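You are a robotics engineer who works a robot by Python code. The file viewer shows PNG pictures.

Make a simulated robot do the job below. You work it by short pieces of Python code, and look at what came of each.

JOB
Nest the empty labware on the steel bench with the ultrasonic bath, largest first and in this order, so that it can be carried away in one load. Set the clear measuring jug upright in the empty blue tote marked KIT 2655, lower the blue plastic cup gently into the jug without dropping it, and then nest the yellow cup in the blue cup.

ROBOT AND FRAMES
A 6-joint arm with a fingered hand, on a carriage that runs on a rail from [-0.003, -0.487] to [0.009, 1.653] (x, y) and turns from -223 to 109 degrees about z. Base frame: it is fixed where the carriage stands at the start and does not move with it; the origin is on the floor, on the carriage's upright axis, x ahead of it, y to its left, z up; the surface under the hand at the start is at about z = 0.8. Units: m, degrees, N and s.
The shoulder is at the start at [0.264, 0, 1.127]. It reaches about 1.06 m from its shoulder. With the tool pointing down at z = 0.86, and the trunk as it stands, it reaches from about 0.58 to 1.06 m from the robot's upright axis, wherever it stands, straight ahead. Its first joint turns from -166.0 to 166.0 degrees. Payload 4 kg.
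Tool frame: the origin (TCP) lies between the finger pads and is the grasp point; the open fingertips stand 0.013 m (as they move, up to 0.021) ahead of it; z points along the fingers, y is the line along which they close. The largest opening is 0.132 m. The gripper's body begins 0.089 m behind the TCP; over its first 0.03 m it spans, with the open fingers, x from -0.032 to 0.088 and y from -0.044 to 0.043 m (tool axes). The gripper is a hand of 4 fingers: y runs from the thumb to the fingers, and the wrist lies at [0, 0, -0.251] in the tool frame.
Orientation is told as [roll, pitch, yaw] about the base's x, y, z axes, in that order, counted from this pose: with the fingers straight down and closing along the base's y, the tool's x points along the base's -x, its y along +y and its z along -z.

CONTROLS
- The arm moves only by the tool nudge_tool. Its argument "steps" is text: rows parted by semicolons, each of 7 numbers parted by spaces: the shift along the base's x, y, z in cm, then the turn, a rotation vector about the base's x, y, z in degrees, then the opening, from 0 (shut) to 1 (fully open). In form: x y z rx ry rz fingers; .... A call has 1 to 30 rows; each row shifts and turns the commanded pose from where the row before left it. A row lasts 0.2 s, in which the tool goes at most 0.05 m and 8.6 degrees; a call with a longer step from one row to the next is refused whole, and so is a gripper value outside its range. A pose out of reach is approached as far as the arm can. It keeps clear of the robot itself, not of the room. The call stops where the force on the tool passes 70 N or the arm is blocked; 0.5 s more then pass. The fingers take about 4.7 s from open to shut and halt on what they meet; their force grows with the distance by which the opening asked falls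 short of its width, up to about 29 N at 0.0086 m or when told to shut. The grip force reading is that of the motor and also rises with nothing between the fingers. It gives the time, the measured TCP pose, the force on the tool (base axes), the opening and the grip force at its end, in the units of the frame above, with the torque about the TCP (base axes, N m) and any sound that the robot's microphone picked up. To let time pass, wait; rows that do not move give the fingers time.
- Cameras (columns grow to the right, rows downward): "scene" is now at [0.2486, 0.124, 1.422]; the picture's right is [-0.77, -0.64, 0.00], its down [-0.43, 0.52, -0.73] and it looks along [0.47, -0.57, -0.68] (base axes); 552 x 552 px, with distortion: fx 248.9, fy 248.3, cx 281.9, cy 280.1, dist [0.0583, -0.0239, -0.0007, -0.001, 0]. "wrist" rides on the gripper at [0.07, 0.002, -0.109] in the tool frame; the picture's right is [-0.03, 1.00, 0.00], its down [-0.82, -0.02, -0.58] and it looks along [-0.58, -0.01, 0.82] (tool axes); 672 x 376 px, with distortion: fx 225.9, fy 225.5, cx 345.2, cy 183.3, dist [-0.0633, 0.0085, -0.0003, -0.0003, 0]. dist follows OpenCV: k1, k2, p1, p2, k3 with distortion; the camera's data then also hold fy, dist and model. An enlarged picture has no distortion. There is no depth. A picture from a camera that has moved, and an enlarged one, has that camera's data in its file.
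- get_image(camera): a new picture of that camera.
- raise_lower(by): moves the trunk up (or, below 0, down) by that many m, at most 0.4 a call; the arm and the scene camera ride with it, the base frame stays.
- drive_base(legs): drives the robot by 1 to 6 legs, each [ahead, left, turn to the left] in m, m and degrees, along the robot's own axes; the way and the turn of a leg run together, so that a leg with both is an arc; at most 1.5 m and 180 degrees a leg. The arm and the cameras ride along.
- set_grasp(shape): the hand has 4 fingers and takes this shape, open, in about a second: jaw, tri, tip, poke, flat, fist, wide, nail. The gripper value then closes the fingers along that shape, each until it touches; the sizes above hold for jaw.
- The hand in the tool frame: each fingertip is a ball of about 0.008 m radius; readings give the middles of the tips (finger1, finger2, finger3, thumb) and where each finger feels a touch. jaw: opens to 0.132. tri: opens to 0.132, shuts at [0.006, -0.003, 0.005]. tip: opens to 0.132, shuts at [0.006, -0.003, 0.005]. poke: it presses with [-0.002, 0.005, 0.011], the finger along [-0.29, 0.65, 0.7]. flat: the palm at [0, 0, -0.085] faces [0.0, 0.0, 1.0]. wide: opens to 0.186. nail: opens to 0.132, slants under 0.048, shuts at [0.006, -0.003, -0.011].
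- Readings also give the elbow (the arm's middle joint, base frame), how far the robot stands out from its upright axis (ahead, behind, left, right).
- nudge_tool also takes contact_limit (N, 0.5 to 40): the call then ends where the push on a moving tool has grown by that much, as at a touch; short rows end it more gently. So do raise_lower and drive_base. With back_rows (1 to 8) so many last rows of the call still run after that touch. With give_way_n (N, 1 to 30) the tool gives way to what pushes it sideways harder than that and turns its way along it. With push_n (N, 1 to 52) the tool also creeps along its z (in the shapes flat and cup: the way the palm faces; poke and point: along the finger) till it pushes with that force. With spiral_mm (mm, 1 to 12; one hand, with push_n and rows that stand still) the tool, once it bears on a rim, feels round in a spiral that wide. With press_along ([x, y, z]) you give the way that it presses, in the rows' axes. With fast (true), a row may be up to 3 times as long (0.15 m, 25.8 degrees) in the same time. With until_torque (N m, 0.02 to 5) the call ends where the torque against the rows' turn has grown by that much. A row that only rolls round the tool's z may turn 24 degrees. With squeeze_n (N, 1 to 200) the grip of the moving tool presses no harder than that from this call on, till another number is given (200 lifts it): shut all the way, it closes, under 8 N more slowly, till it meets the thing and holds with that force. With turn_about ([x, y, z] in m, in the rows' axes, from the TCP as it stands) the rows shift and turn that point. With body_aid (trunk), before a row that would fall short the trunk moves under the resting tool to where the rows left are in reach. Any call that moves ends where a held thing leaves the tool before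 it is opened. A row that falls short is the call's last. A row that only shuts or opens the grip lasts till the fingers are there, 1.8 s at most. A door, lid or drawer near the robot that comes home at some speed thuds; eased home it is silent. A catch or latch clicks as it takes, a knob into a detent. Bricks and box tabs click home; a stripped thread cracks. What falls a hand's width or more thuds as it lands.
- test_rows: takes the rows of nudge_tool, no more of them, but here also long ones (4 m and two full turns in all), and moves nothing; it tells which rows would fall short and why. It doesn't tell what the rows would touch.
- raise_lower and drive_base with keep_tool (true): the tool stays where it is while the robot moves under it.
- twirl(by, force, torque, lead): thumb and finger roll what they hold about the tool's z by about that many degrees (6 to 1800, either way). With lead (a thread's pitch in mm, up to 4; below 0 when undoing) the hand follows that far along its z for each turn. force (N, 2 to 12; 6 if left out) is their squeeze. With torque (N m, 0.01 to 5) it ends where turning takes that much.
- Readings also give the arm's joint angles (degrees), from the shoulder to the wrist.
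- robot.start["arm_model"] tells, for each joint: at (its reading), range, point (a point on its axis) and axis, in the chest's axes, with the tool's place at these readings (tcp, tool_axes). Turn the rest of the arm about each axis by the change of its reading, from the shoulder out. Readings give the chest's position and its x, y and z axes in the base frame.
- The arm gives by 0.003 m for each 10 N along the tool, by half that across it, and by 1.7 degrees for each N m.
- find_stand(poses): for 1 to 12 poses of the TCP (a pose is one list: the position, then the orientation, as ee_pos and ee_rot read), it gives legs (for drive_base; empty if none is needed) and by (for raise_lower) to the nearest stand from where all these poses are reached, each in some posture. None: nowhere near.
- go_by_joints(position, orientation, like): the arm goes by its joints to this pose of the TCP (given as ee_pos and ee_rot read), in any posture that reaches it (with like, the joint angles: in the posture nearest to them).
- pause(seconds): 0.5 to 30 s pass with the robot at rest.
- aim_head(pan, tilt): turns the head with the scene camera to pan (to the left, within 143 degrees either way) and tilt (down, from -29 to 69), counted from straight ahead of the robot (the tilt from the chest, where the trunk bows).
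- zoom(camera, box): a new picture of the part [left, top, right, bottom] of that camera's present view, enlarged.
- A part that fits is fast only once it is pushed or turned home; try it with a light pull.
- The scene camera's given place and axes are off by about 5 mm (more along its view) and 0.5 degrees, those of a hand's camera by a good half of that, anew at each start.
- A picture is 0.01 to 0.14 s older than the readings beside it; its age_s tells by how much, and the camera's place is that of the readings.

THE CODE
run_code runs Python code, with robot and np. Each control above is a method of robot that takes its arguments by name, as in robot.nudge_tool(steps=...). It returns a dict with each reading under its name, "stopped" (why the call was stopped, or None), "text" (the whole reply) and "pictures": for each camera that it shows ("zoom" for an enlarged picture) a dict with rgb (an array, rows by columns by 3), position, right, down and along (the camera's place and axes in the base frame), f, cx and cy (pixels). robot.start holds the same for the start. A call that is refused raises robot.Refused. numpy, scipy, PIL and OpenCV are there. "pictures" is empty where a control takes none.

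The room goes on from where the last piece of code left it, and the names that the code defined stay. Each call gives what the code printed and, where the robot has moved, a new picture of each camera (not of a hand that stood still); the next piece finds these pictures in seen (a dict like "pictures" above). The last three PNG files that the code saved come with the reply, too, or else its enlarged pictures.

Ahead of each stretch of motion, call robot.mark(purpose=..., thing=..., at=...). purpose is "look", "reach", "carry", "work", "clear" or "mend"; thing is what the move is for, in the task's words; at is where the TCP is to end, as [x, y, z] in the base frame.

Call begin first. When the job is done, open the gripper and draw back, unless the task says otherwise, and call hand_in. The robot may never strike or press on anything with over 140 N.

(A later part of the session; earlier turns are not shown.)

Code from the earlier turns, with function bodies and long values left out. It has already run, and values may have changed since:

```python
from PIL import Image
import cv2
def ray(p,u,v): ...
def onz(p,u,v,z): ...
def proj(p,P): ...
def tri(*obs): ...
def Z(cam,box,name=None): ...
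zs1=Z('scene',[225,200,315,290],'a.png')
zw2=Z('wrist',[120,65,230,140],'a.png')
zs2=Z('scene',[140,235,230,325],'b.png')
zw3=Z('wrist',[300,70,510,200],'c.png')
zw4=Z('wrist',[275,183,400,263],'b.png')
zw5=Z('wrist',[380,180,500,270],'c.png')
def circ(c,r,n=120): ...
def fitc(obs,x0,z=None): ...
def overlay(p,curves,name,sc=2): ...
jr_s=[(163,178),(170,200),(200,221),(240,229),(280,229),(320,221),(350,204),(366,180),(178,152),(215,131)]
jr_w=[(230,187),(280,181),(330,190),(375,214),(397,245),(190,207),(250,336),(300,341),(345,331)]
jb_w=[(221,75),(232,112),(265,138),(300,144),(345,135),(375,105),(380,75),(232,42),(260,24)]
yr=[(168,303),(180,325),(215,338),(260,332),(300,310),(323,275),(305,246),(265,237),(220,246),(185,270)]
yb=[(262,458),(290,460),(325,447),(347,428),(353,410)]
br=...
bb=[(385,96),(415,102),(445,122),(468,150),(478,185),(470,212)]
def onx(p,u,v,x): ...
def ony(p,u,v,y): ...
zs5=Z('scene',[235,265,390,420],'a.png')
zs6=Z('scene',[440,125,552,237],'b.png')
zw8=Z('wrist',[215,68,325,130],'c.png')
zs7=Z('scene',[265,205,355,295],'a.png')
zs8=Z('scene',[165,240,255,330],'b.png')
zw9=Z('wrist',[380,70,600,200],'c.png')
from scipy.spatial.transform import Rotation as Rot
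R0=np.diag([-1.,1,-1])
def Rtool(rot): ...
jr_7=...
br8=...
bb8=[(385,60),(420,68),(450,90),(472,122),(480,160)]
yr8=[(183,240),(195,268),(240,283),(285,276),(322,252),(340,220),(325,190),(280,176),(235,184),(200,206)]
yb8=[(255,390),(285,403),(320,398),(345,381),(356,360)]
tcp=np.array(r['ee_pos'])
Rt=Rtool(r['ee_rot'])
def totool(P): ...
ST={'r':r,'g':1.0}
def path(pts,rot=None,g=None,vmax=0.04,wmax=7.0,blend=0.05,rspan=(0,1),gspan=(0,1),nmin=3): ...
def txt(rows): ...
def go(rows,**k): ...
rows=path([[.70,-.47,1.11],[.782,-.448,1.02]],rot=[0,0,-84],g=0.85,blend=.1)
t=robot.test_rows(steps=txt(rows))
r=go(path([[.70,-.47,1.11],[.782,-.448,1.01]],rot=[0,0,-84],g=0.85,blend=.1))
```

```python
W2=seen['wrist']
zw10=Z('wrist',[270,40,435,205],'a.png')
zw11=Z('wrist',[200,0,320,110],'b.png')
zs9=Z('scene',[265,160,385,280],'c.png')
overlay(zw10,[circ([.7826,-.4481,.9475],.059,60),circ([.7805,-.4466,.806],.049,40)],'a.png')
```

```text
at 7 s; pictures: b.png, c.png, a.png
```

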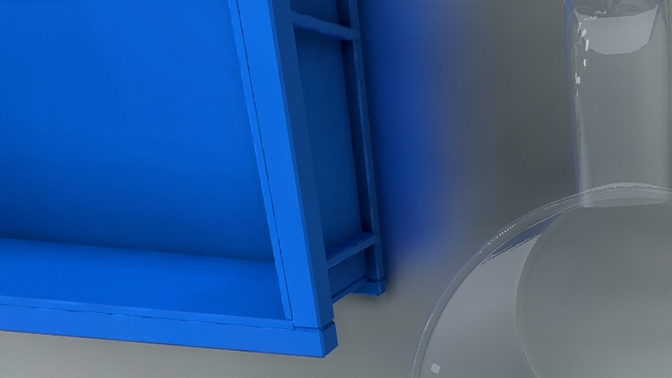

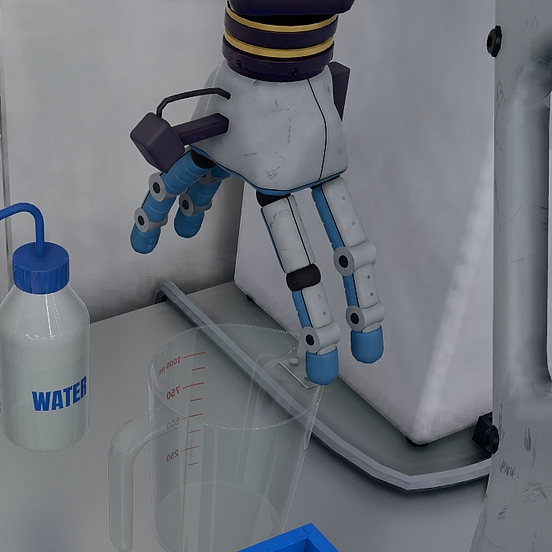

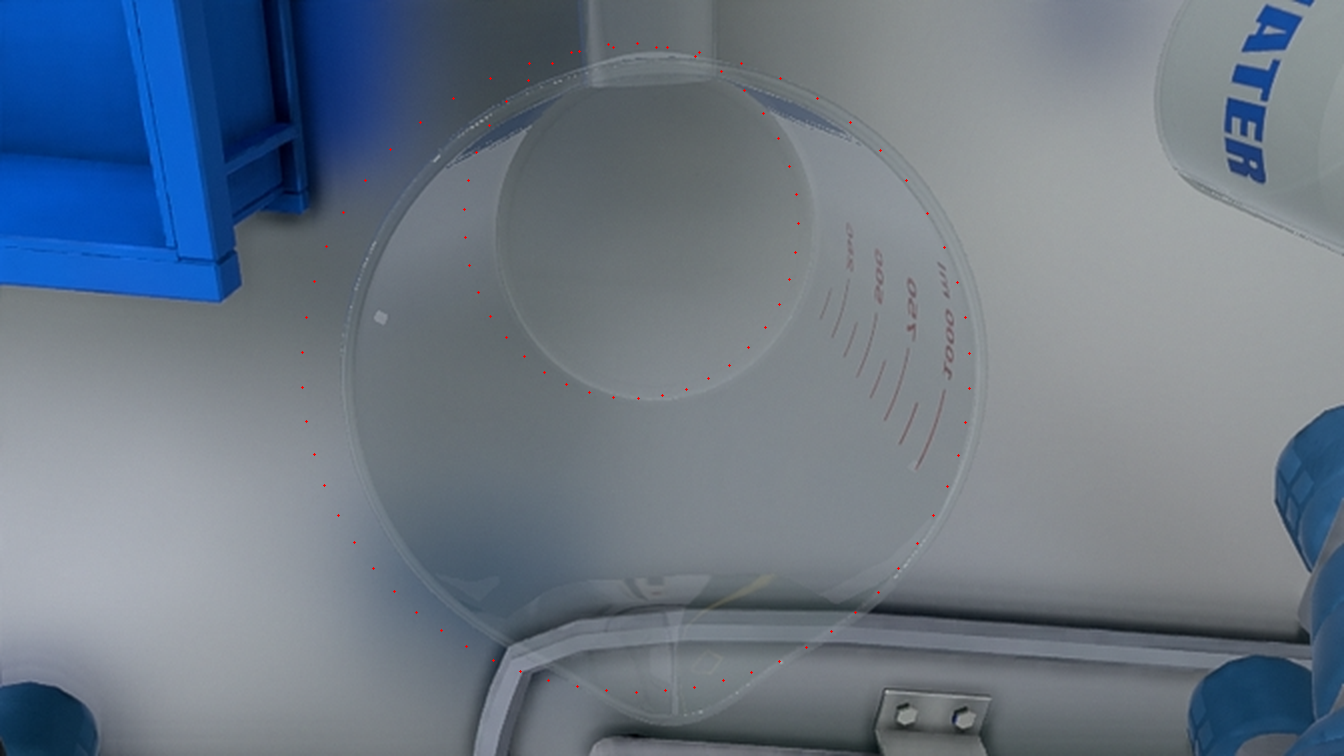

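```python
h=lambda pts:[((u+.5)/2-.5,(v+.5)/2-.5) for u,v in pts]
jr10=h([(342,370),(372,245),(436,157),(520,90),(660,52),(780,77),(880,140),(955,240),(987,370),(965,480),(905,570),(420,572),(362,480)])
jb10=h([(495,230),(520,135),(530,335),(590,388),(655,403),(740,378),(795,318),(818,230),(790,135)])
print('rim w only',[fitc([(zw10,jr10)],[.78,-.44,.95,.055],z=z) for z in (.94,.945,.95)])
print('rim w+w',fitc([(zw10,jr10),(zw4,jr_w)],[.78,-.44,.95,.055]))
print('rim w+s',fitc([(zw10,jr10),(zs7,jr_7)],[.78,-.44,.95,.055]))
print('base w+w',fitc([(zw10,jb10),(zw4,jb_w)],[.78,-.44,.8,.05]))
print('tote corner',tri((zw11,323,357),(zw3,102,352)),tri((zw11,323,357),(zw9,104,347)),tri((zw11,323,357),(zs5,347,34)))
def ball(p,c,rad,n=24):
    d=c-np.array(p['position']);d/=np.linalg.norm(d);a=np.cross(d,[0.3,0.5,.1]);a/=np.linalg.norm(a);b=np.cross(d,a)
    t=np.linspace(0,2*np.pi,n)[:,None];return c+rad*(np.cos(t)*a+np.sin(t)*b)
def tips(r): return np.array(r['ee_pos'])+np.array(r['fingertips'])@Rtool(r['ee_rot']).T
zw12=Z('wrist',[130,100,570,310])
overlay(zw12,[ball(zw12,c,.008) for c in tips(r)],'a.png')
overlay(zs9,[ball(zs9,c,.008) for c in tips(r)],'b.png')
```

```text
rim w only [(array([ 0.7879, -0.4498,  0.94  ,  0.0592]), np.float64(0.0007192031663913606)), (array([ 0.7876, -0.4478,  0.945 ,  0.0575]), np.float64(0.0006990123476754498)), (array([ 0.7873, -0.4458,  0.95  ,  0.0558]), np.float64(0.0006788214995444852))]
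rim w+w (array([ 0.7879, -0.4493,  0.9404,  0.059 ]), np.float64(0.000806941260972277))
rim w+s (array([ 0.7878, -0.4502,  0.9434,  0.0592]), np.float64(0.003575808381634682))
base w+w (array([ 0.7882, -0.4487,  0.7993,  0.0491]), np.float64(0.0021983802968041505))
tote corner (array([ 0.6878, -0.4494,  0.8858]), [0.001, 0.001]) (array([ 0.6868, -0.4497,  0.8846]), [0.0012, 0.0012]) (array([ 0.6875, -0.4512,  0.8858]), [0.0008, 0.0008])
at 7 s; pictures: a.png, b.png
```

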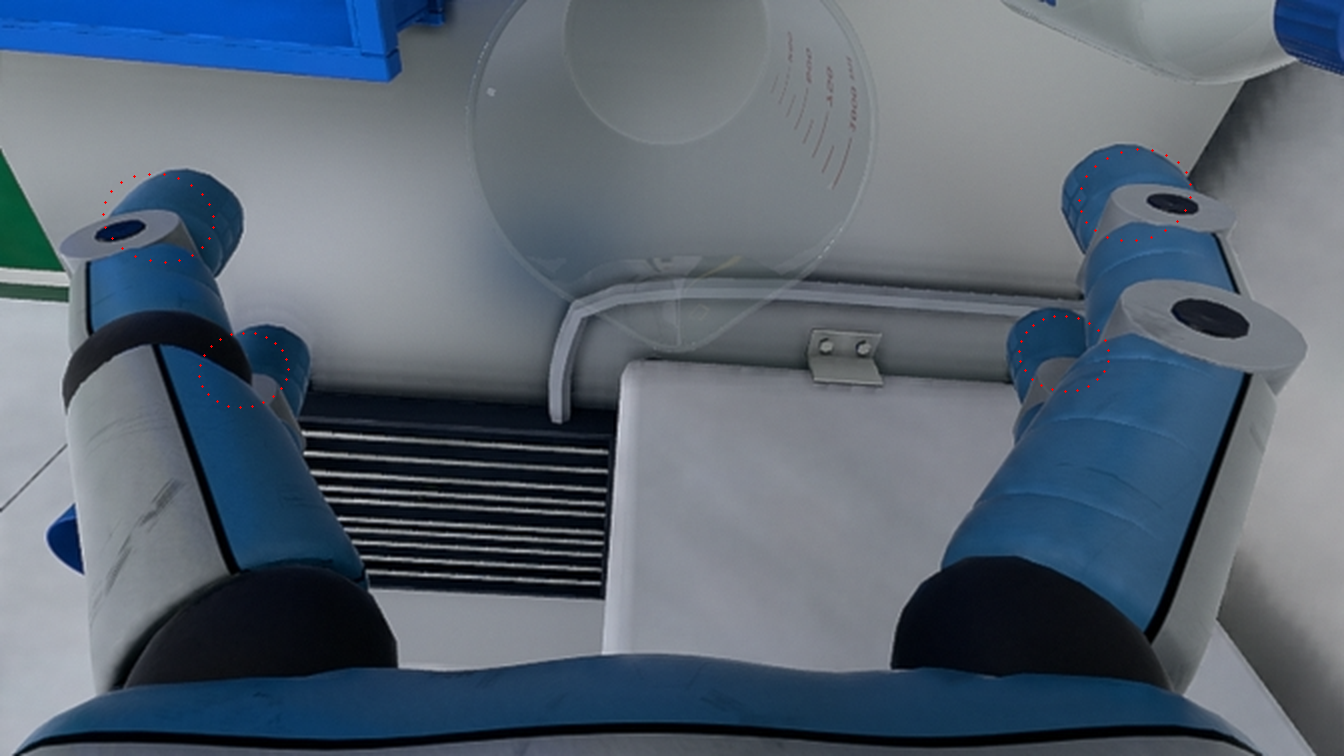

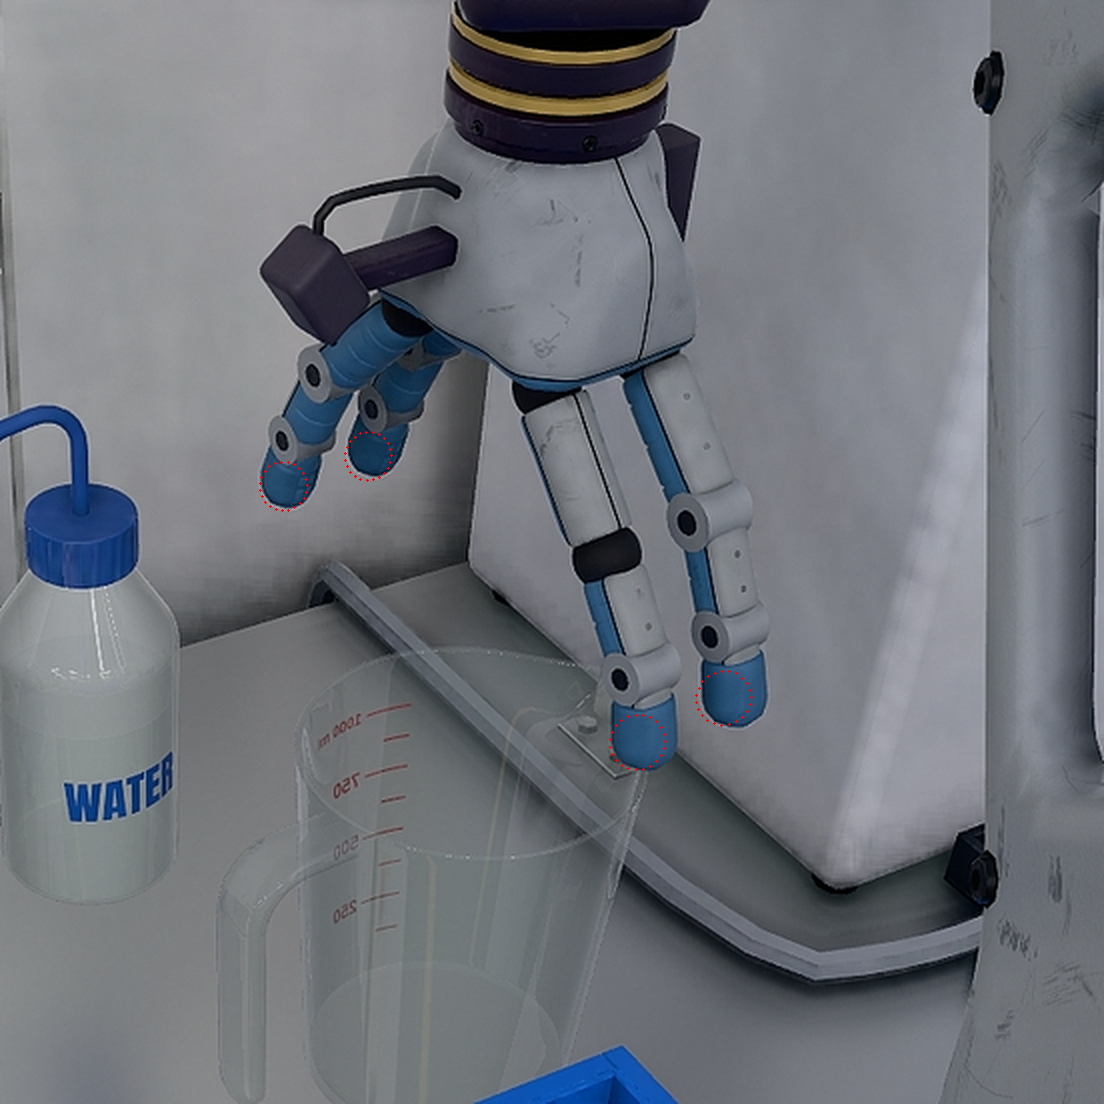

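```python
robot.mark(purpose="reach",thing="clear measuring jug",at=[0.787,-0.449,0.928])
r=go(path([[.787,-.449,.97],[.787,-.449,.928]],rot=[0,0,-84],g=0.79,vmax=.025,blend=.02))
if r['stopped'] is None and abs(r['wrist_force'][2])<3:
    r=go([[0,0,0,0,0,0,0.5],[0,0,0,0,0,0,0.5]],squeeze_n=14)
zs10=Z('scene',[265,185,375,295],'c.png')
```

```text
clock: 9.2
ee_pos: [0.7872, -0.4496, 0.9271]
ee_rot: [0.0, 0.0, -83.8]
wrist_force: [-0.7, 0.1, 0.5]
torque: [-0.01, -0.01, 0.0]
grip_width: 0.1461
finger_force: 0.0
shape: wide
fingertips: [[0.0178, 0.0812, 0.0005], [-0.0181, 0.0801, 0.0013], [-0.0184, -0.0803, 0.0012], [0.0178, -0.0813, 0.0007]]
joint angles: [25.1, 39.0, 0.0, 99.0, -0.1, 42.1, -31.1]
joints allow a turn about the tool's z of: [200.0, -140.0]
stopped None
clock: 11.1
ee_pos: [0.7872, -0.4496, 0.927]
ee_rot: [0.0, 0.0, -83.9]
wrist_force: [-0.1, -0.3, 0.0]
mean force: [-0.06, 0.26, -0.07]
torque: [0.0, -0.04, -0.04]
grip_width: 0.1057
finger_force: 14.3
shape: wide
fingertips: [[0.0179, 0.0593, 0.0047], [-0.0183, 0.059, 0.0049], [-0.0181, -0.0613, 0.0048], [0.0193, -0.063, 0.0064]]
touch: [[0.0179, 0.0542, 0.0046], [-0.0183, 0.0535, 0.0055], [-0.0174, -0.0559, 0.0048], [0.0166, -0.0586, -0.0196]]
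joint angles: [25.1, 39.0, 0.0, 99.0, 0.0, 42.0, -31.2]
joints allow a turn about the tool's z of: [200.0, -140.0]
stopped None
at 11 s; pictures: scene, wrist, c.png
```

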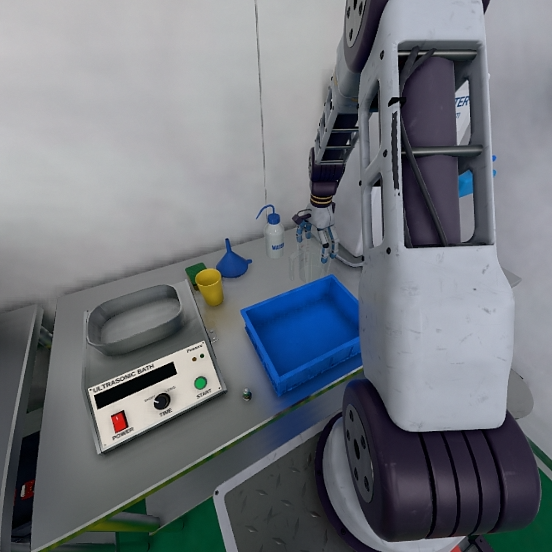

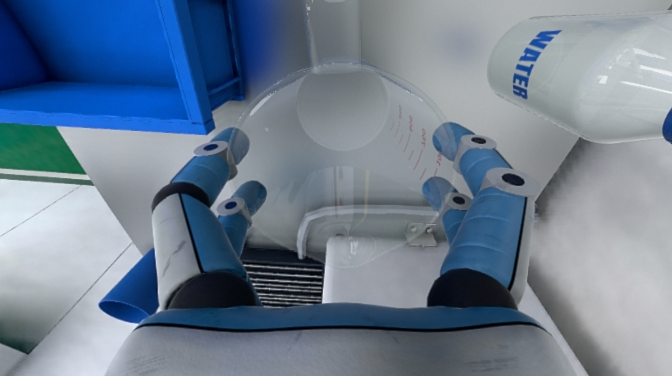

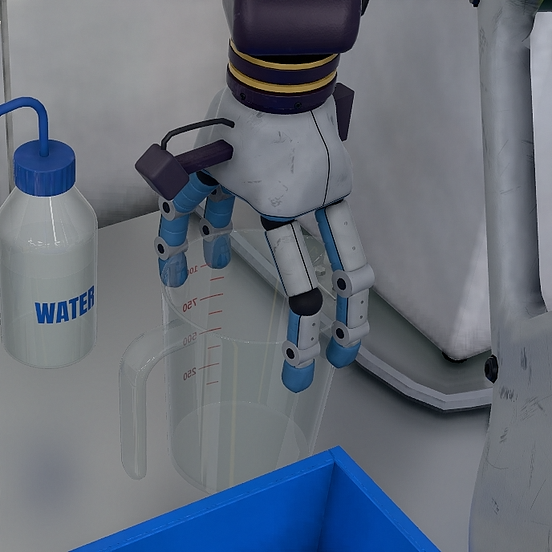

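```python
zw13=Z('wrist',[150,50,540,290]);r13=r
robot.mark(purpose="carry",thing="clear measuring jug",at=[0.58,-0.31,0.931])
r=go(path([[.787,-.449,.985],[.772,-.365,1.05]],vmax=.03,blend=.04))
```

```text
clock: 13.2
ee_pos: [0.7718, -0.3644, 1.05]
ee_rot: [-0.1, -0.1, -83.9]
wrist_force: [-0.1, -0.2, -2.3]
torque: [-0.03, -0.02, -0.01]
grip_width: 0.1057
finger_force: 13.8
shape: wide
fingertips: [[0.0179, 0.0593, 0.0047], [-0.0183, 0.059, 0.0049], [-0.0181, -0.0613, 0.0048], [0.0193, -0.063, 0.0064]]
touch: [[0.0177, 0.0536, 0.0048], [-0.0181, 0.053, 0.0048], [-0.0171, -0.0563, 0.0045], [0.0168, -0.0566, -0.019]]
joint angles: [17.4, 24.3, 0.0, 103.0, -0.1, 52.8, -23.5]
joints allow a turn about the tool's z of: [190.0, -150.0]
stopped None
at 13 s; pictures: scene, wrist, 040_zoom.png
```

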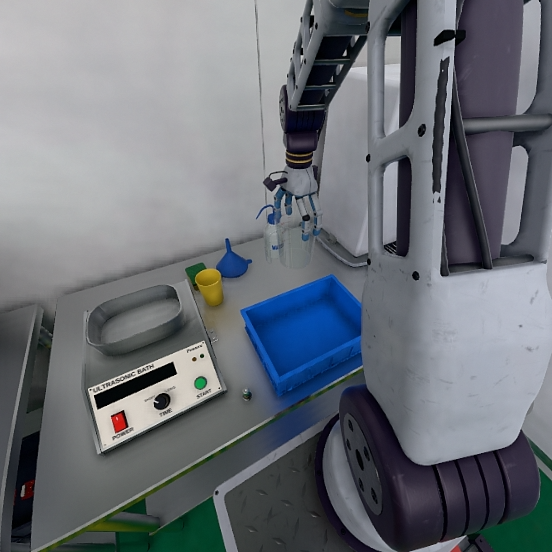

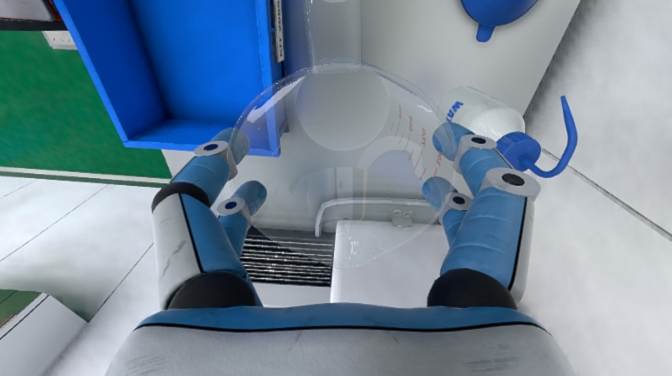

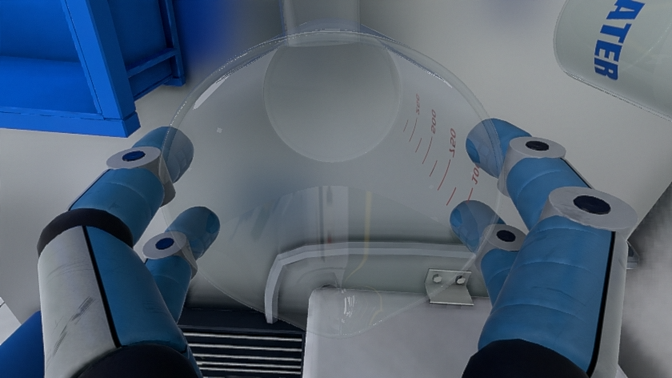

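```python
zl=Z('wrist',[245,0,315,68],'a.png')
ys=np.linspace(-.38,-.25,780);zs=np.linspace(.885,.80,510)
Y,Zz=np.meshgrid(ys,zs);P=np.stack([np.full(Y.size,.684),Y.ravel(),Zz.ravel()],1)
uv=proj(zl,P).reshape(510,780,2).astype(np.float32)
Image.fromarray(cv2.remap(zl['rgb'],uv[...,0],uv[...,1],cv2.INTER_CUBIC)).save('b.png')
```

```text
at 13 s; pictures: a.png, b.png
```

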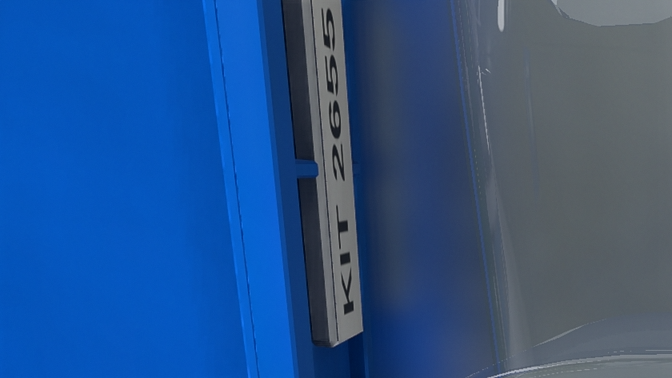

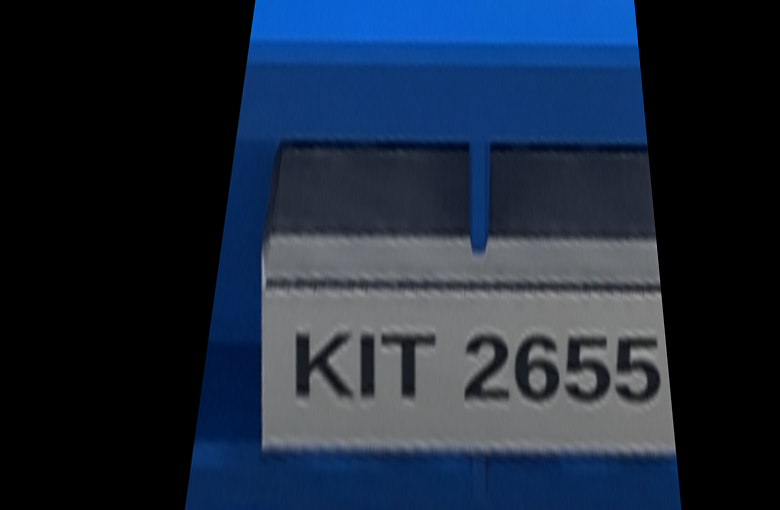

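```python
rows=path([[.582,-.305,1.052],[.582,-.305,.945]],rot=[0,0,-84],vmax=.035,blend=.04)
t=robot.test_rows(steps=txt(rows+[[0,0,-3,0,0,0,.5],[0,0,-3,0,0,0,.5]]));print(t['text'])
if t['text'].startswith('every row'):
    robot.mark(purpose="carry",thing="clear measuring jug",at=[0.582,-0.305,0.931])
    r=go(rows)
    if r['stopped'] is None:
        r=go([[0,0,-.2,0,0,0,.5]]*10,contact_limit=2.5)
```

```text
every row is in reach
fingertips at the last pose, as now bent (base frame): [[0.64, -0.281, 0.88], [0.643, -0.317, 0.88], [0.524, -0.329, 0.88], [0.518, -0.293, 0.879]]
clock: 15.8
ee_pos: [0.5835, -0.3065, 0.9443]
ee_rot: [-0.1, 0.0, -83.9]
wrist_force: [-0.5, -0.5, -2.8]
torque: [-0.03, 0.01, 0.0]
grip_width: 0.1054
finger_force: 14.7
shape: wide
fingertips: [[0.0179, 0.0593, 0.0047], [-0.0183, 0.059, 0.0049], [-0.0181, -0.0613, 0.0048], [0.0193, -0.063, 0.0064]]
touch: [[0.0172, 0.054, 0.0048], [-0.0179, 0.0548, 0.0049], [-0.0172, -0.0554, 0.0038], [0.0174, -0.0575, -0.0187]]
joint angles: [17.7, 15.3, 0.0, 141.4, -0.2, 23.4, -23.7]
joints allow a turn about the tool's z of: [190.0, -150.0]
stopped None
clock: 18.1
ee_pos: [0.5818, -0.3054, 0.9319]
ee_rot: [-0.1, 0.0, -83.9]
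wrist_force: [0.3, -0.2, -1.5]
torque: [-0.02, 0.01, 0.02]
grip_width: 0.1051
finger_force: 13.7
shape: wide
fingertips: [[0.0179, 0.0593, 0.0047], [-0.0183, 0.059, 0.0049], [-0.0179, -0.0604, 0.0052], [0.0181, -0.0618, 0.0057]]
touch: [[0.0167, 0.054, 0.0045], [-0.0181, 0.0542, 0.0054], [-0.0166, -0.057, 0.0052], [0.0166, -0.057, -0.0194]]
joint angles: [17.8, 17.3, 0.0, 142.0, -0.1, 20.8, -23.7]
joints allow a turn about the tool's z of: [190.0, -150.0]
stopped in row 9: the force on the tool changed by as much as was asked; the commanded pose now lies on the row's line, as far along as the tool got
stopped stopped in row 9: the force on the tool changed by as much as was asked; the commanded pose now lies on the row's line, as far along as the tool got
at 18 s; pictures: scene, wrist
```

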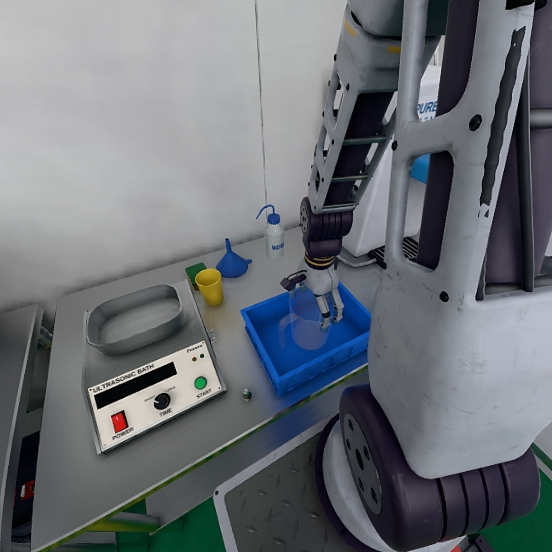

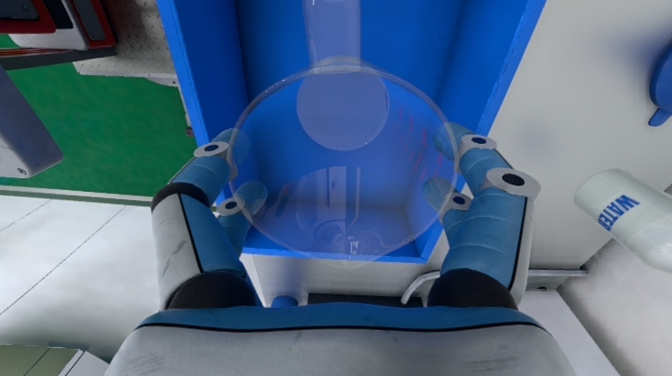

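```python
zw14=Z('wrist',[150,50,540,290],'a.png');r14=r
zs11=Z('scene',[268,262,360,354],'b.png')
def toolcam(p,r):
    Rt=Rtool(r['ee_rot']);q=dict(p);q['position']=Rt.T@(np.array(p['position'])-np.array(r['ee_pos']))
    for k in('right','down','along'):q[k]=Rt.T@np.array(p[k])
    return q
q=toolcam(zw13,r13)
print('f1 mid',onx(q,591,204,.030),'f1 dist',onx(q,537,146,.0285),'thumb dist',onx(q,133,156,.0285))
print('f2 dist',onx(q,505,236,-.0075),'f3 dist',onx(q,164,244,-.0075))
```

```text
f1 mid [ 0.03    0.0528 -0.0533] f1 dist [ 0.0285  0.0577 -0.0215] thumb dist [ 0.0285 -0.0595 -0.022 ]
f2 dist [-0.0075  0.0593 -0.0187] f3 dist [-0.0075 -0.0632 -0.0195]
at 18 s; pictures: a.png, b.png
```

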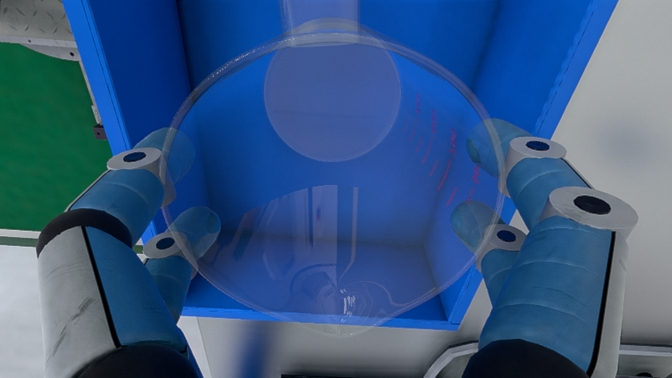

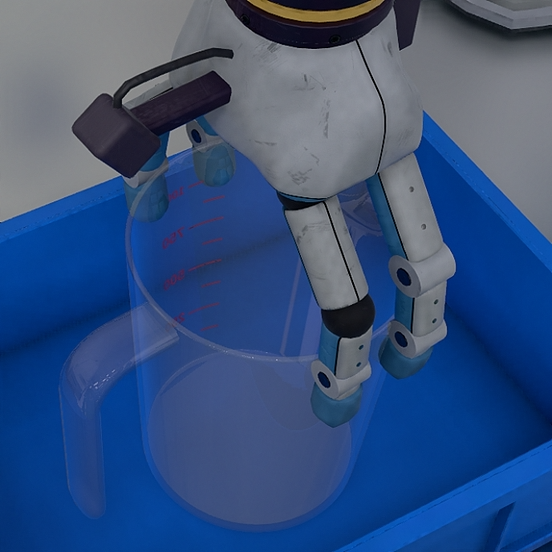

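```python
robot.mark(purpose="clear",thing="clear measuring jug",at=[0.582,-0.305,0.995])
r=go([[0,0,0,0,0,0,.74]]+[[0,0,d,0,0,0,.74] for d in (.6,1.3,1.9,1.6,.9)])
zw15=Z('wrist',[255,40,435,220],'a.png');r15=r
zs12=Z('scene',[262,250,372,360],'b.png')
```

```text
clock: 21.0
ee_pos: [0.5829, -0.3059, 0.995]
ee_rot: [-0.1, 0.0, -83.9]
wrist_force: [-1.0, -0.1, -0.2]
torque: [-0.03, -0.01, 0.01]
grip_width: 0.1339
finger_force: 0.1
shape: wide
fingertips: [[0.0176, 0.0756, 0.0025], [-0.0187, 0.0774, 0.0043], [-0.0178, -0.077, 0.0033], [0.0177, -0.0766, 0.0042]]
joint angles: [17.8, 8.1, 0.0, 139.3, -0.1, 32.7, -23.8]
joints allow a turn about the tool's z of: [190.0, -150.0]
stopped None
at 21 s; pictures: scene, wrist, a.png, b.png
```

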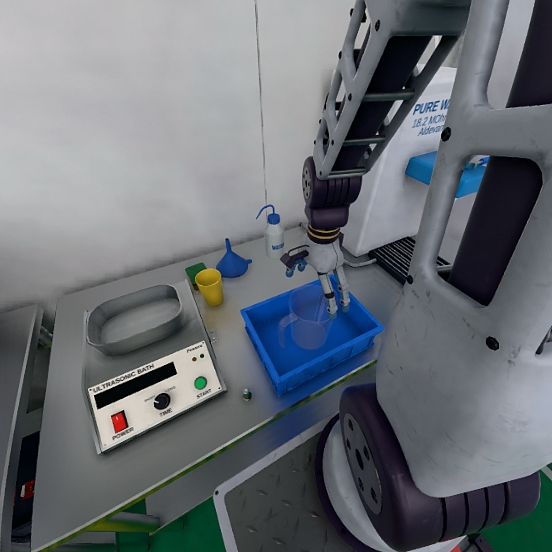

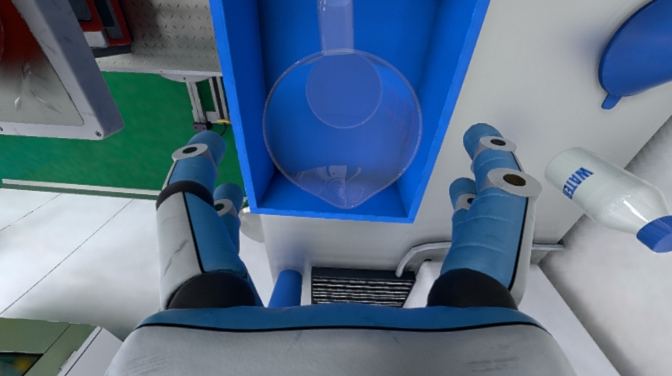

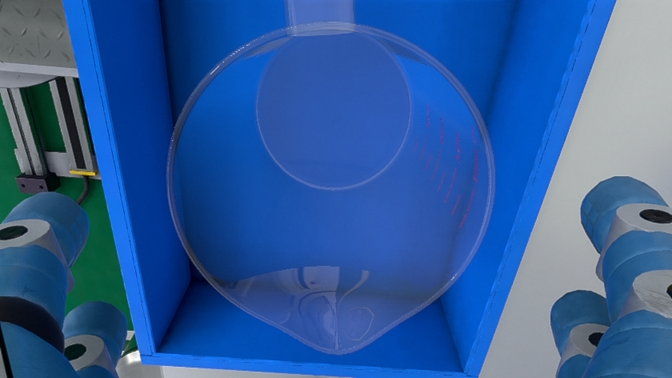

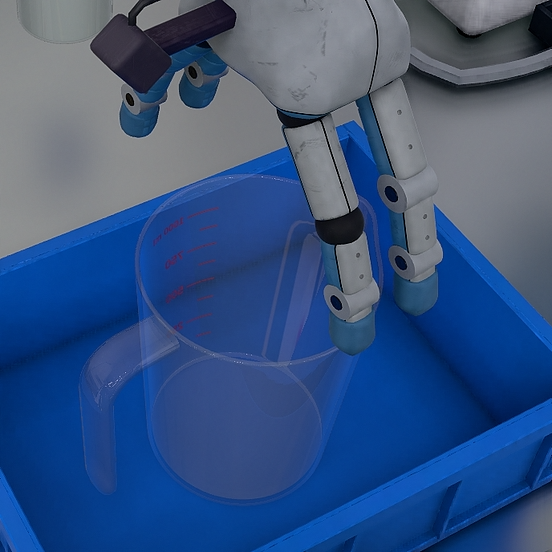

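```python
jr15=[(167,175),(178,116),(210,72),(260,36),(325,21),(390,33),(440,62),(478,112),(496,175),(486,235),(455,281),(178,235),(205,280)]
jb15=[(256,105),(270,155),(300,182),(335,190),(375,178),(402,148),(412,105),(400,62),(268,62)]
jr14=[(160,195),(178,115),(225,65),(325,31),(420,55),(470,98),(505,190),(478,258),(430,298),(195,268)]
jr12=[(136,262),(146,222),(185,188),(240,175),(290,181),(150,312),(195,348),(260,364),(315,358)]
jb12=[(149,430),(165,470),(200,497),(245,505),(290,492),(318,463)]
print([fitc([(zw15,jr15)],[.58,-.3,.95,.055],z=z) for z in (.945,.95,.955)])
print(fitc([(zw15,jr15),(zw14,jr14)],[.58,-.3,.95,.055]))
print(fitc([(zw15,jr15),(zs12,jr12)],[.58,-.3,.95,.055]))
print('floor',fitc([(zw15,jb15)],[.58,-.3,.81,.05],z=.808),fitc([(zs12,jb12)],[.58,-.3,.81,.05],z=.806))
overlay(zw15,[circ([.582,-.3065,.95],.058,60)],'a.png')
q=toolcam(zw15,r15);qs=toolcam(zs12,r15)
print('thumb dist',tri((q,8,232),(qs,335,302)),'f3 dist',tri((q,74,352),(qs,401,263)),'f1 dist',tri((q,660,216),(qs,131,100)),'f2 dist',tri((q,600,340),(qs,194,73)))
print('f3 mid',onx(qs,390,193,-.006))
```

```text
[(array([ 0.5802, -0.3049,  0.945 ,  0.0598]), np.float64(0.00042812442451439087)), (array([ 0.5801, -0.3027,  0.95  ,  0.0579]), np.float64(0.0004146018680893371)), (array([ 0.58  , -0.3005,  0.955 ,  0.056 ]), np.float64(0.00040107914846128356))]
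(array([ 0.5802, -0.3051,  0.9463,  0.0591]), np.float64(0.0017623330774243287))
(array([ 0.5802, -0.3052,  0.9457,  0.0598]), np.float64(0.0012571452040502015))
floor (array([ 0.5803, -0.3035,  0.808 ,  0.0478]), np.float64(0.0002529553034562454)) (array([ 0.5771, -0.3043,  0.806 ,  0.0495]), np.float64(0.0003825679488108566))
thumb dist (array([ 0.0254, -0.0751, -0.0137]), [0.0006, 0.0006]) f3 dist (array([-0.0129, -0.0743, -0.0119]), [0.0008, 0.0008]) f1 dist (array([ 0.033 ,  0.0612, -0.028 ]), [0.0005, 0.0005]) f2 dist (array([-0.017 ,  0.0764, -0.0069]), [0.0014, 0.0014])
f3 mid [-0.006  -0.0659 -0.0531]
at 21 s; pictures: a.png
```

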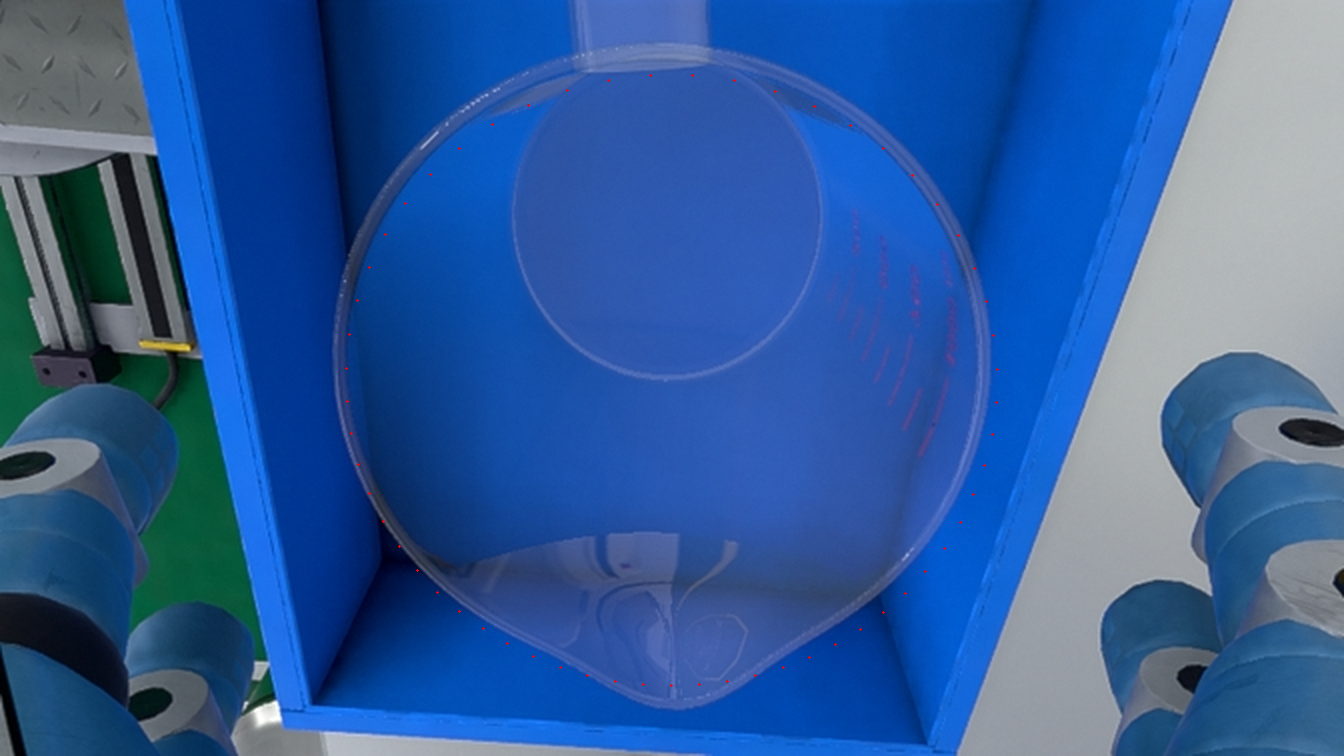

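```python
rows=path([[.50,-.56,1.0],[.487,-.735,.985],[.487,-.735,.95]],rot=[0,0,-84],g=0.03,vmax=.028,blend=.08)
t=robot.test_rows(steps=txt(rows+[[0,0,-3,0,0,0,.03]]*2));print(len(rows),t['text'])
if t['text'].startswith('every row'):
    robot.mark(purpose="reach",thing="blue plastic cup",at=[0.487,-0.735,0.895])
    r=go(rows)
    zw16=Z('wrist',[160,50,530,310],'a.png');r16=r
    zs13=Z('scene',[400,200,530,330],'b.png')
```

```text
19 every row is in reach
fingertips at the last pose, as now bent (base frame): [[0.561, -0.709, 0.886], [0.565, -0.744, 0.885], [0.412, -0.76, 0.884], [0.408, -0.724, 0.884]]
clock: 25.3
ee_pos: [0.4867, -0.7333, 0.9501]
ee_rot: [0.5, 0.2, -84.3]
wrist_force: [0.0, -0.1, -0.7]
torque: [0.03, -0.02, 0.02]
grip_width: 0.0066
finger_force: 0.1
shape: wide
fingertips: [[0.0181, 0.0104, 0.0047], [-0.0182, 0.0094, 0.0046], [-0.0184, -0.0103, 0.0047], [0.0186, -0.0099, 0.0044]]
joint angles: [67.4, 36.6, 0.0, 99.4, 0.7, 43.9, -73.5]
joints allow a turn about the tool's z of: [240.0, -100.0]
stopped None
at 25 s; pictures: scene, wrist, a.png, b.png
```

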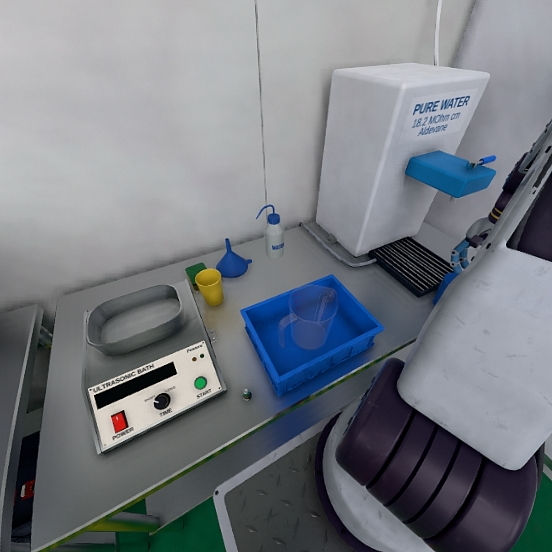

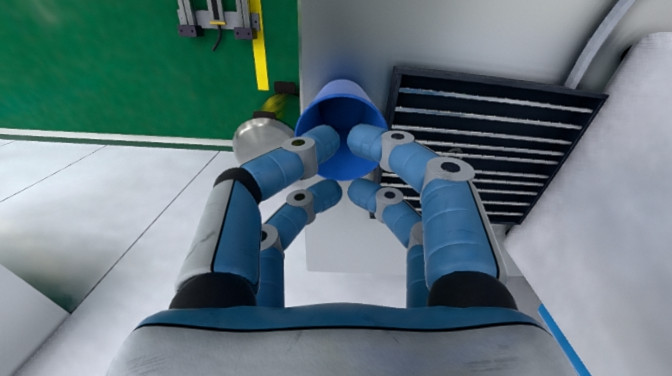

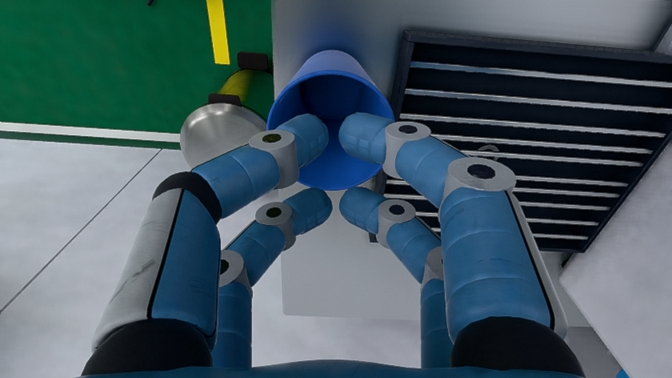

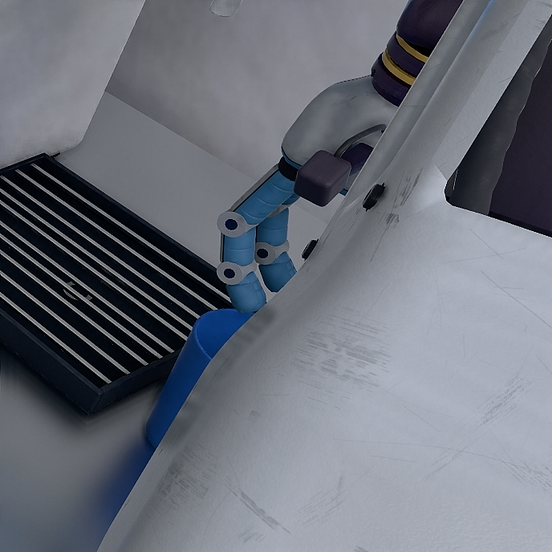

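```python
q=toolcam(zw16,r16);qs=toolcam(zs13,r16)
print('f1 mid',tri((q,481,171),(qs,231,224)),'f1 dist',tri((q,407,129),(qs,229,273)),'f2 dist',tri((q,397,209),(qs,263,254)))
for xs in (.028,.029,.030):
    print(xs,'f1 mid',onx(q,481,171,xs),onx(q,448,168,xs),onx(q,515,180,xs),'f1 dist',onx(q,407,129,xs-.0015),'th dist',onx(q,271,138,xs-.0015))
    print('   f2 dist',onx(q,397,209,xs-.0375),'f3 dist',onx(q,273,212,xs-.0375),'f3 mid',onx(q,222,266,xs-.036))
zw17=Z('wrist',[280,72,410,190],'a.png')
zs14=Z('scene',[425,225,505,305],'b.png')
```

```text
f1 mid (array([ 0.0308,  0.0348, -0.0446]), [0.0004, 0.0004]) f1 dist (array([ 0.028 ,  0.0223, -0.0126]), [0.0007, 0.0007]) f2 dist (array([-0.003 ,  0.0203, -0.016 ]), [0.0016, 0.0016])
0.028 f1 mid [ 0.028   0.0369 -0.0398] [ 0.028  0.029 -0.038] [ 0.028   0.0435 -0.0444] f1 dist [ 0.0265  0.0239 -0.0091] th dist [ 0.0265 -0.0221 -0.0137]
   f2 dist [-0.0095  0.0239 -0.0076] f3 dist [-0.0095 -0.0276 -0.008 ] f3 mid [-0.008  -0.0394 -0.0382]
0.029 f1 mid [ 0.029   0.0361 -0.0414] [ 0.029   0.0283 -0.0396] [ 0.029   0.0425 -0.0459] f1 dist [ 0.0275  0.0233 -0.0113] th dist [ 0.0275 -0.0216 -0.0159]
   f2 dist [-0.0085  0.0236 -0.0089] f3 dist [-0.0085 -0.0272 -0.0092] f3 mid [-0.007  -0.0389 -0.039 ]
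0.03 f1 mid [ 0.03    0.0352 -0.0431] [ 0.03    0.0277 -0.0413] [ 0.03    0.0414 -0.0474] f1 dist [ 0.0285  0.0228 -0.0136] th dist [ 0.0285 -0.021  -0.018 ]
   f2 dist [-0.0075  0.0233 -0.0102] f3 dist [-0.0075 -0.0269 -0.0105] f3 mid [-0.006  -0.0384 -0.0399]
at 25 s; pictures: a.png, b.png
```

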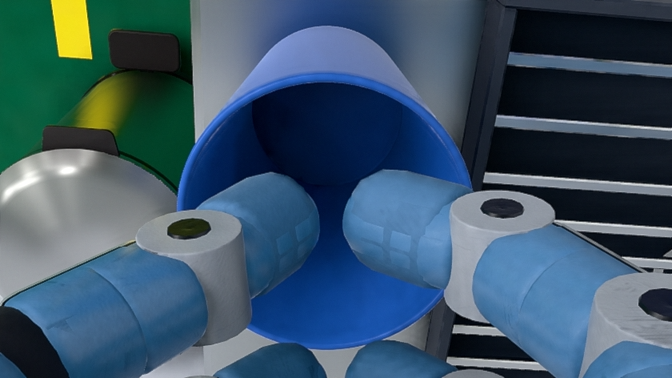

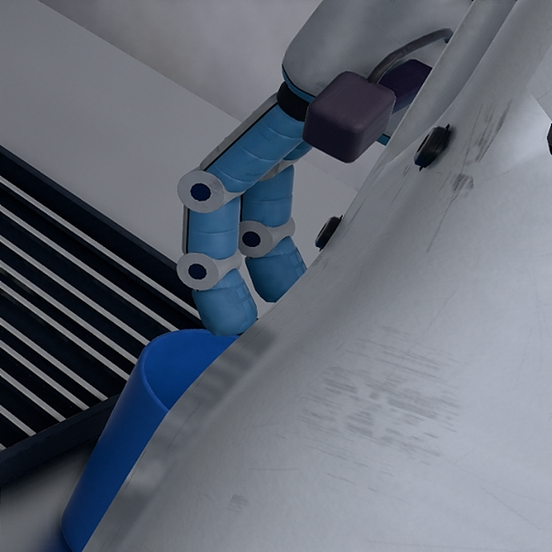

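```python
br17=[(177,205),(187,160),(215,117),(260,87),(325,71),(380,82),(425,108),(458,148),(473,190),(262,336),(330,350),(385,341),(430,313)]
br14=[(139,368),(146,344),(170,331),(195,329),(147,390),(163,407)]
print([fitc([(zw17,br17)],[.487,-.735,.9,.037],z=z) for z in (.89,.895,.90)])
print(fitc([(zw17,br17),(zw8,br8),(zw2,br)],[.487,-.735,.9,.037]))
print(fitc([(zw17,br17),(zw8,br8)],[.487,-.735,.9,.037]))
print(fitc([(zw17,br17),(zs14,br14)],[.487,-.735,.9,.037]))
print('base',[fitc([(zw17,[(270,50),(295,32),(325,25),(355,30),(382,48)])],[.487,-.735,.8,.029],z=z) for z in (.795,.80)])
```

```text
[(array([ 0.4841, -0.7419,  0.89  ,  0.0383]), np.float64(0.00043716020810667666)), (array([ 0.4839, -0.7396,  0.895 ,  0.0372]), np.float64(0.0004241573923393707)), (array([ 0.4838, -0.7373,  0.9   ,  0.036 ]), np.float64(0.0004111544882496876))]
(array([ 0.4858, -0.7381,  0.8941,  0.0368]), np.float64(0.0028193968747302))
(array([ 0.4838, -0.7357,  0.9017,  0.0359]), np.float64(0.001478903119611276))
(array([ 0.4831, -0.7358,  0.9032,  0.035 ]), np.float64(0.0013147176738484007))
base [(array([ 0.4839, -0.7391,  0.795 ,  0.0285]), np.float64(6.092400384323168e-05)), (array([ 0.4838, -0.7376,  0.8   ,  0.028 ]), np.float64(5.9766389352153976e-05))]
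at 25 s; pictures: none, as the robot has not moved
```

```python
robot.mark(purpose="reach",thing="blue plastic cup",at=[0.485,-0.7375,0.895])
r=go(path([[.485,-.7375,.925],[.485,-.7375,.895]],rot=[0,0,-84],vmax=.005,blend=.01),contact_limit=2.5)
zw18=Z('wrist',[260,80,430,230],'a.png');r18=r
zs15=Z('scene',[415,240,495,320],'b.png')
```

```text
clock: 28.4
ee_pos: [0.4852, -0.7384, 0.9017]
ee_rot: [-0.2, 0.1, -84.0]
wrist_force: [0.2, 0.0, 0.6]
torque: [-0.02, 0.01, 0.0]
grip_width: 0.0052
finger_force: 0.1
shape: wide
fingertips: [[0.0181, 0.0104, 0.0047], [-0.0182, 0.0094, 0.0046], [-0.0184, -0.0103, 0.0047], [0.0174, -0.0113, 0.0058]]
touch: [-, [-0.0238, 0.0237, 0.0025], [-0.0224, -0.0246, 0.0019], -]
joint angles: [67.3, 41.3, 0.0, 99.5, -0.3, 39.2, -73.0]
joints allow a turn about the tool's z of: [240.0, -100.0]
stopped in row 13: the force on the tool changed by as much as was asked; the commanded pose now lies on the row's line, as far along as the tool got
stopped stopped in row 13: the force on the tool changed by as much as was asked; the commanded pose now lies on the row's line, as far along as the tool got
at 28 s; pictures: scene, wrist, a.png, b.png
```

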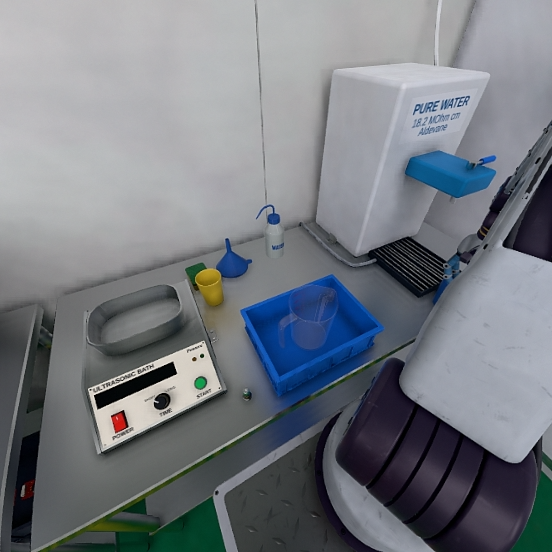

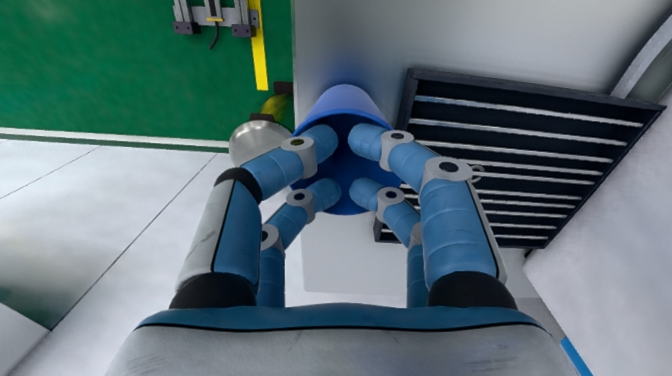

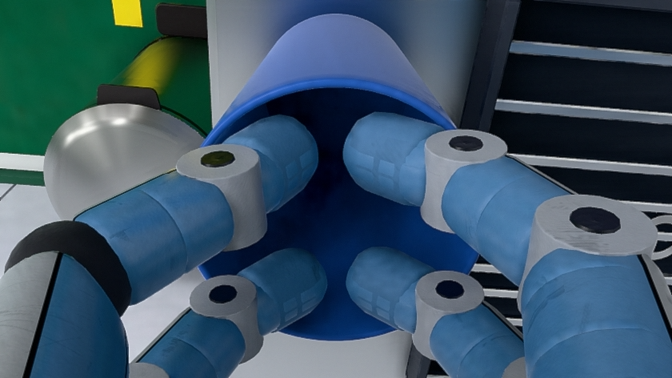

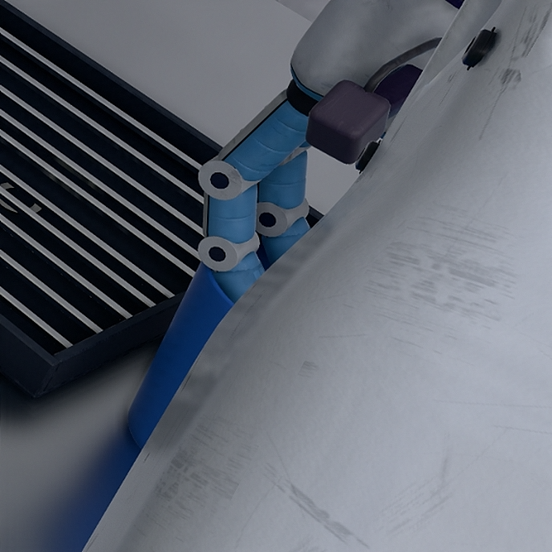

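```python
def fingers(yt):
    k=yt-.010;out=[]
    T=np.array([yt,.005]);D=np.array([.0255+.80*k,-.009-.2*k]);M=np.array([.0375+.42*k,-.041-.25*k]);B=np.array([.028,-.091])
    for sx in(1,-1):
        for sy in(1,-1):
            for a,b,rad in((T,D,.009),(D,M,.0105),(M,B,.012)):
                for t in np.linspace(0,1,10):
                    p=a+(b-a)*t;out.append([.018*sx,sy*p[0],p[1],rad])
    return np.array(out)
ZF,ZR=.8085,.947
def jugclear(P,rad,c=(0,0)):
    rho=np.hypot(P[:,0]-c[0],P[:,1]-c[1]);z=P[:,2]
    Rin=.0478+(.0568-.0478)*(z-ZF)/(ZR-ZF)
    return np.where(z<ZR,Rin-rho,np.hypot(.0568-rho,z-ZR))-rad
def Rx(a):return Rot.from_euler('x',a,degrees=True).as_matrix()
for rel in(0,4,8):
  for ct in(0,4,7,10,13):
    best=None
    for off in np.arange(-.02,.02,.0005):
        Rc=Rx(ct);base=np.array([0,off,ZF+.028*np.sin(np.radians(ct))])
        rim=circ([0,0,.099],.0365)@Rc.T+base;bot=circ([0,0,0],.028)@Rc.T+base
        mid=Rc@np.array([0,.029,.090])+base;Rh=Rx(ct+rel)@R0
        F=fingers(.0107);P=(F[:,:3]-[0,0,.005])@Rh.T+mid
        c=(jugclear(np.r_[rim,bot],0).min(),jugclear(P,F[:,3]).min())
        if best is None or min(c)>min(best[0]):best=(c,off,mid)
    print(rel,ct,np.array(best[0]),round(best[1],4),best[2])
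```

```text
0 0 [-0.0023 -0.0055] -0.02 [0.     0.009  0.8985]
0 4 [-0.0021 -0.002 ] -0.013 [0.     0.0097 0.9023]
0 7 [0.0003 0.0002] -0.0055 [0.     0.0123 0.9048]
0 10 [0.0019 0.0014] 0.001 [0.     0.0139 0.907 ]
0 13 [0.0031 0.0028] 0.007 [0.    0.015 0.909]
4 0 [-0.0023 -0.0023] -0.02 [0.     0.009  0.8985]
4 4 [-0.0001  0.0002] -0.011 [0.     0.0117 0.9023]
4 7 [0.0018 0.0019] -0.004 [0.     0.0138 0.9048]
4 10 [0.0034 0.003 ] 0.0025 [0.     0.0154 0.907 ]
4 13 [0.0041 0.0042] 0.008 [0.    0.016 0.909]
8 0 [-0.0003 -0.0006] -0.018 [0.     0.011  0.8985]
8 4 [0.0024 0.0021] -0.0085 [0.     0.0142 0.9023]
8 7 [0.0033 0.0035] -0.0025 [0.     0.0153 0.9048]
8 10 [0.0044 0.0041] 0.0035 [0.     0.0164 0.907 ]
8 13 [0.0056 0.0044] 0.0095 [0.     0.0175 0.909 ]
at 28 s; pictures: none, as the robot has not moved
```

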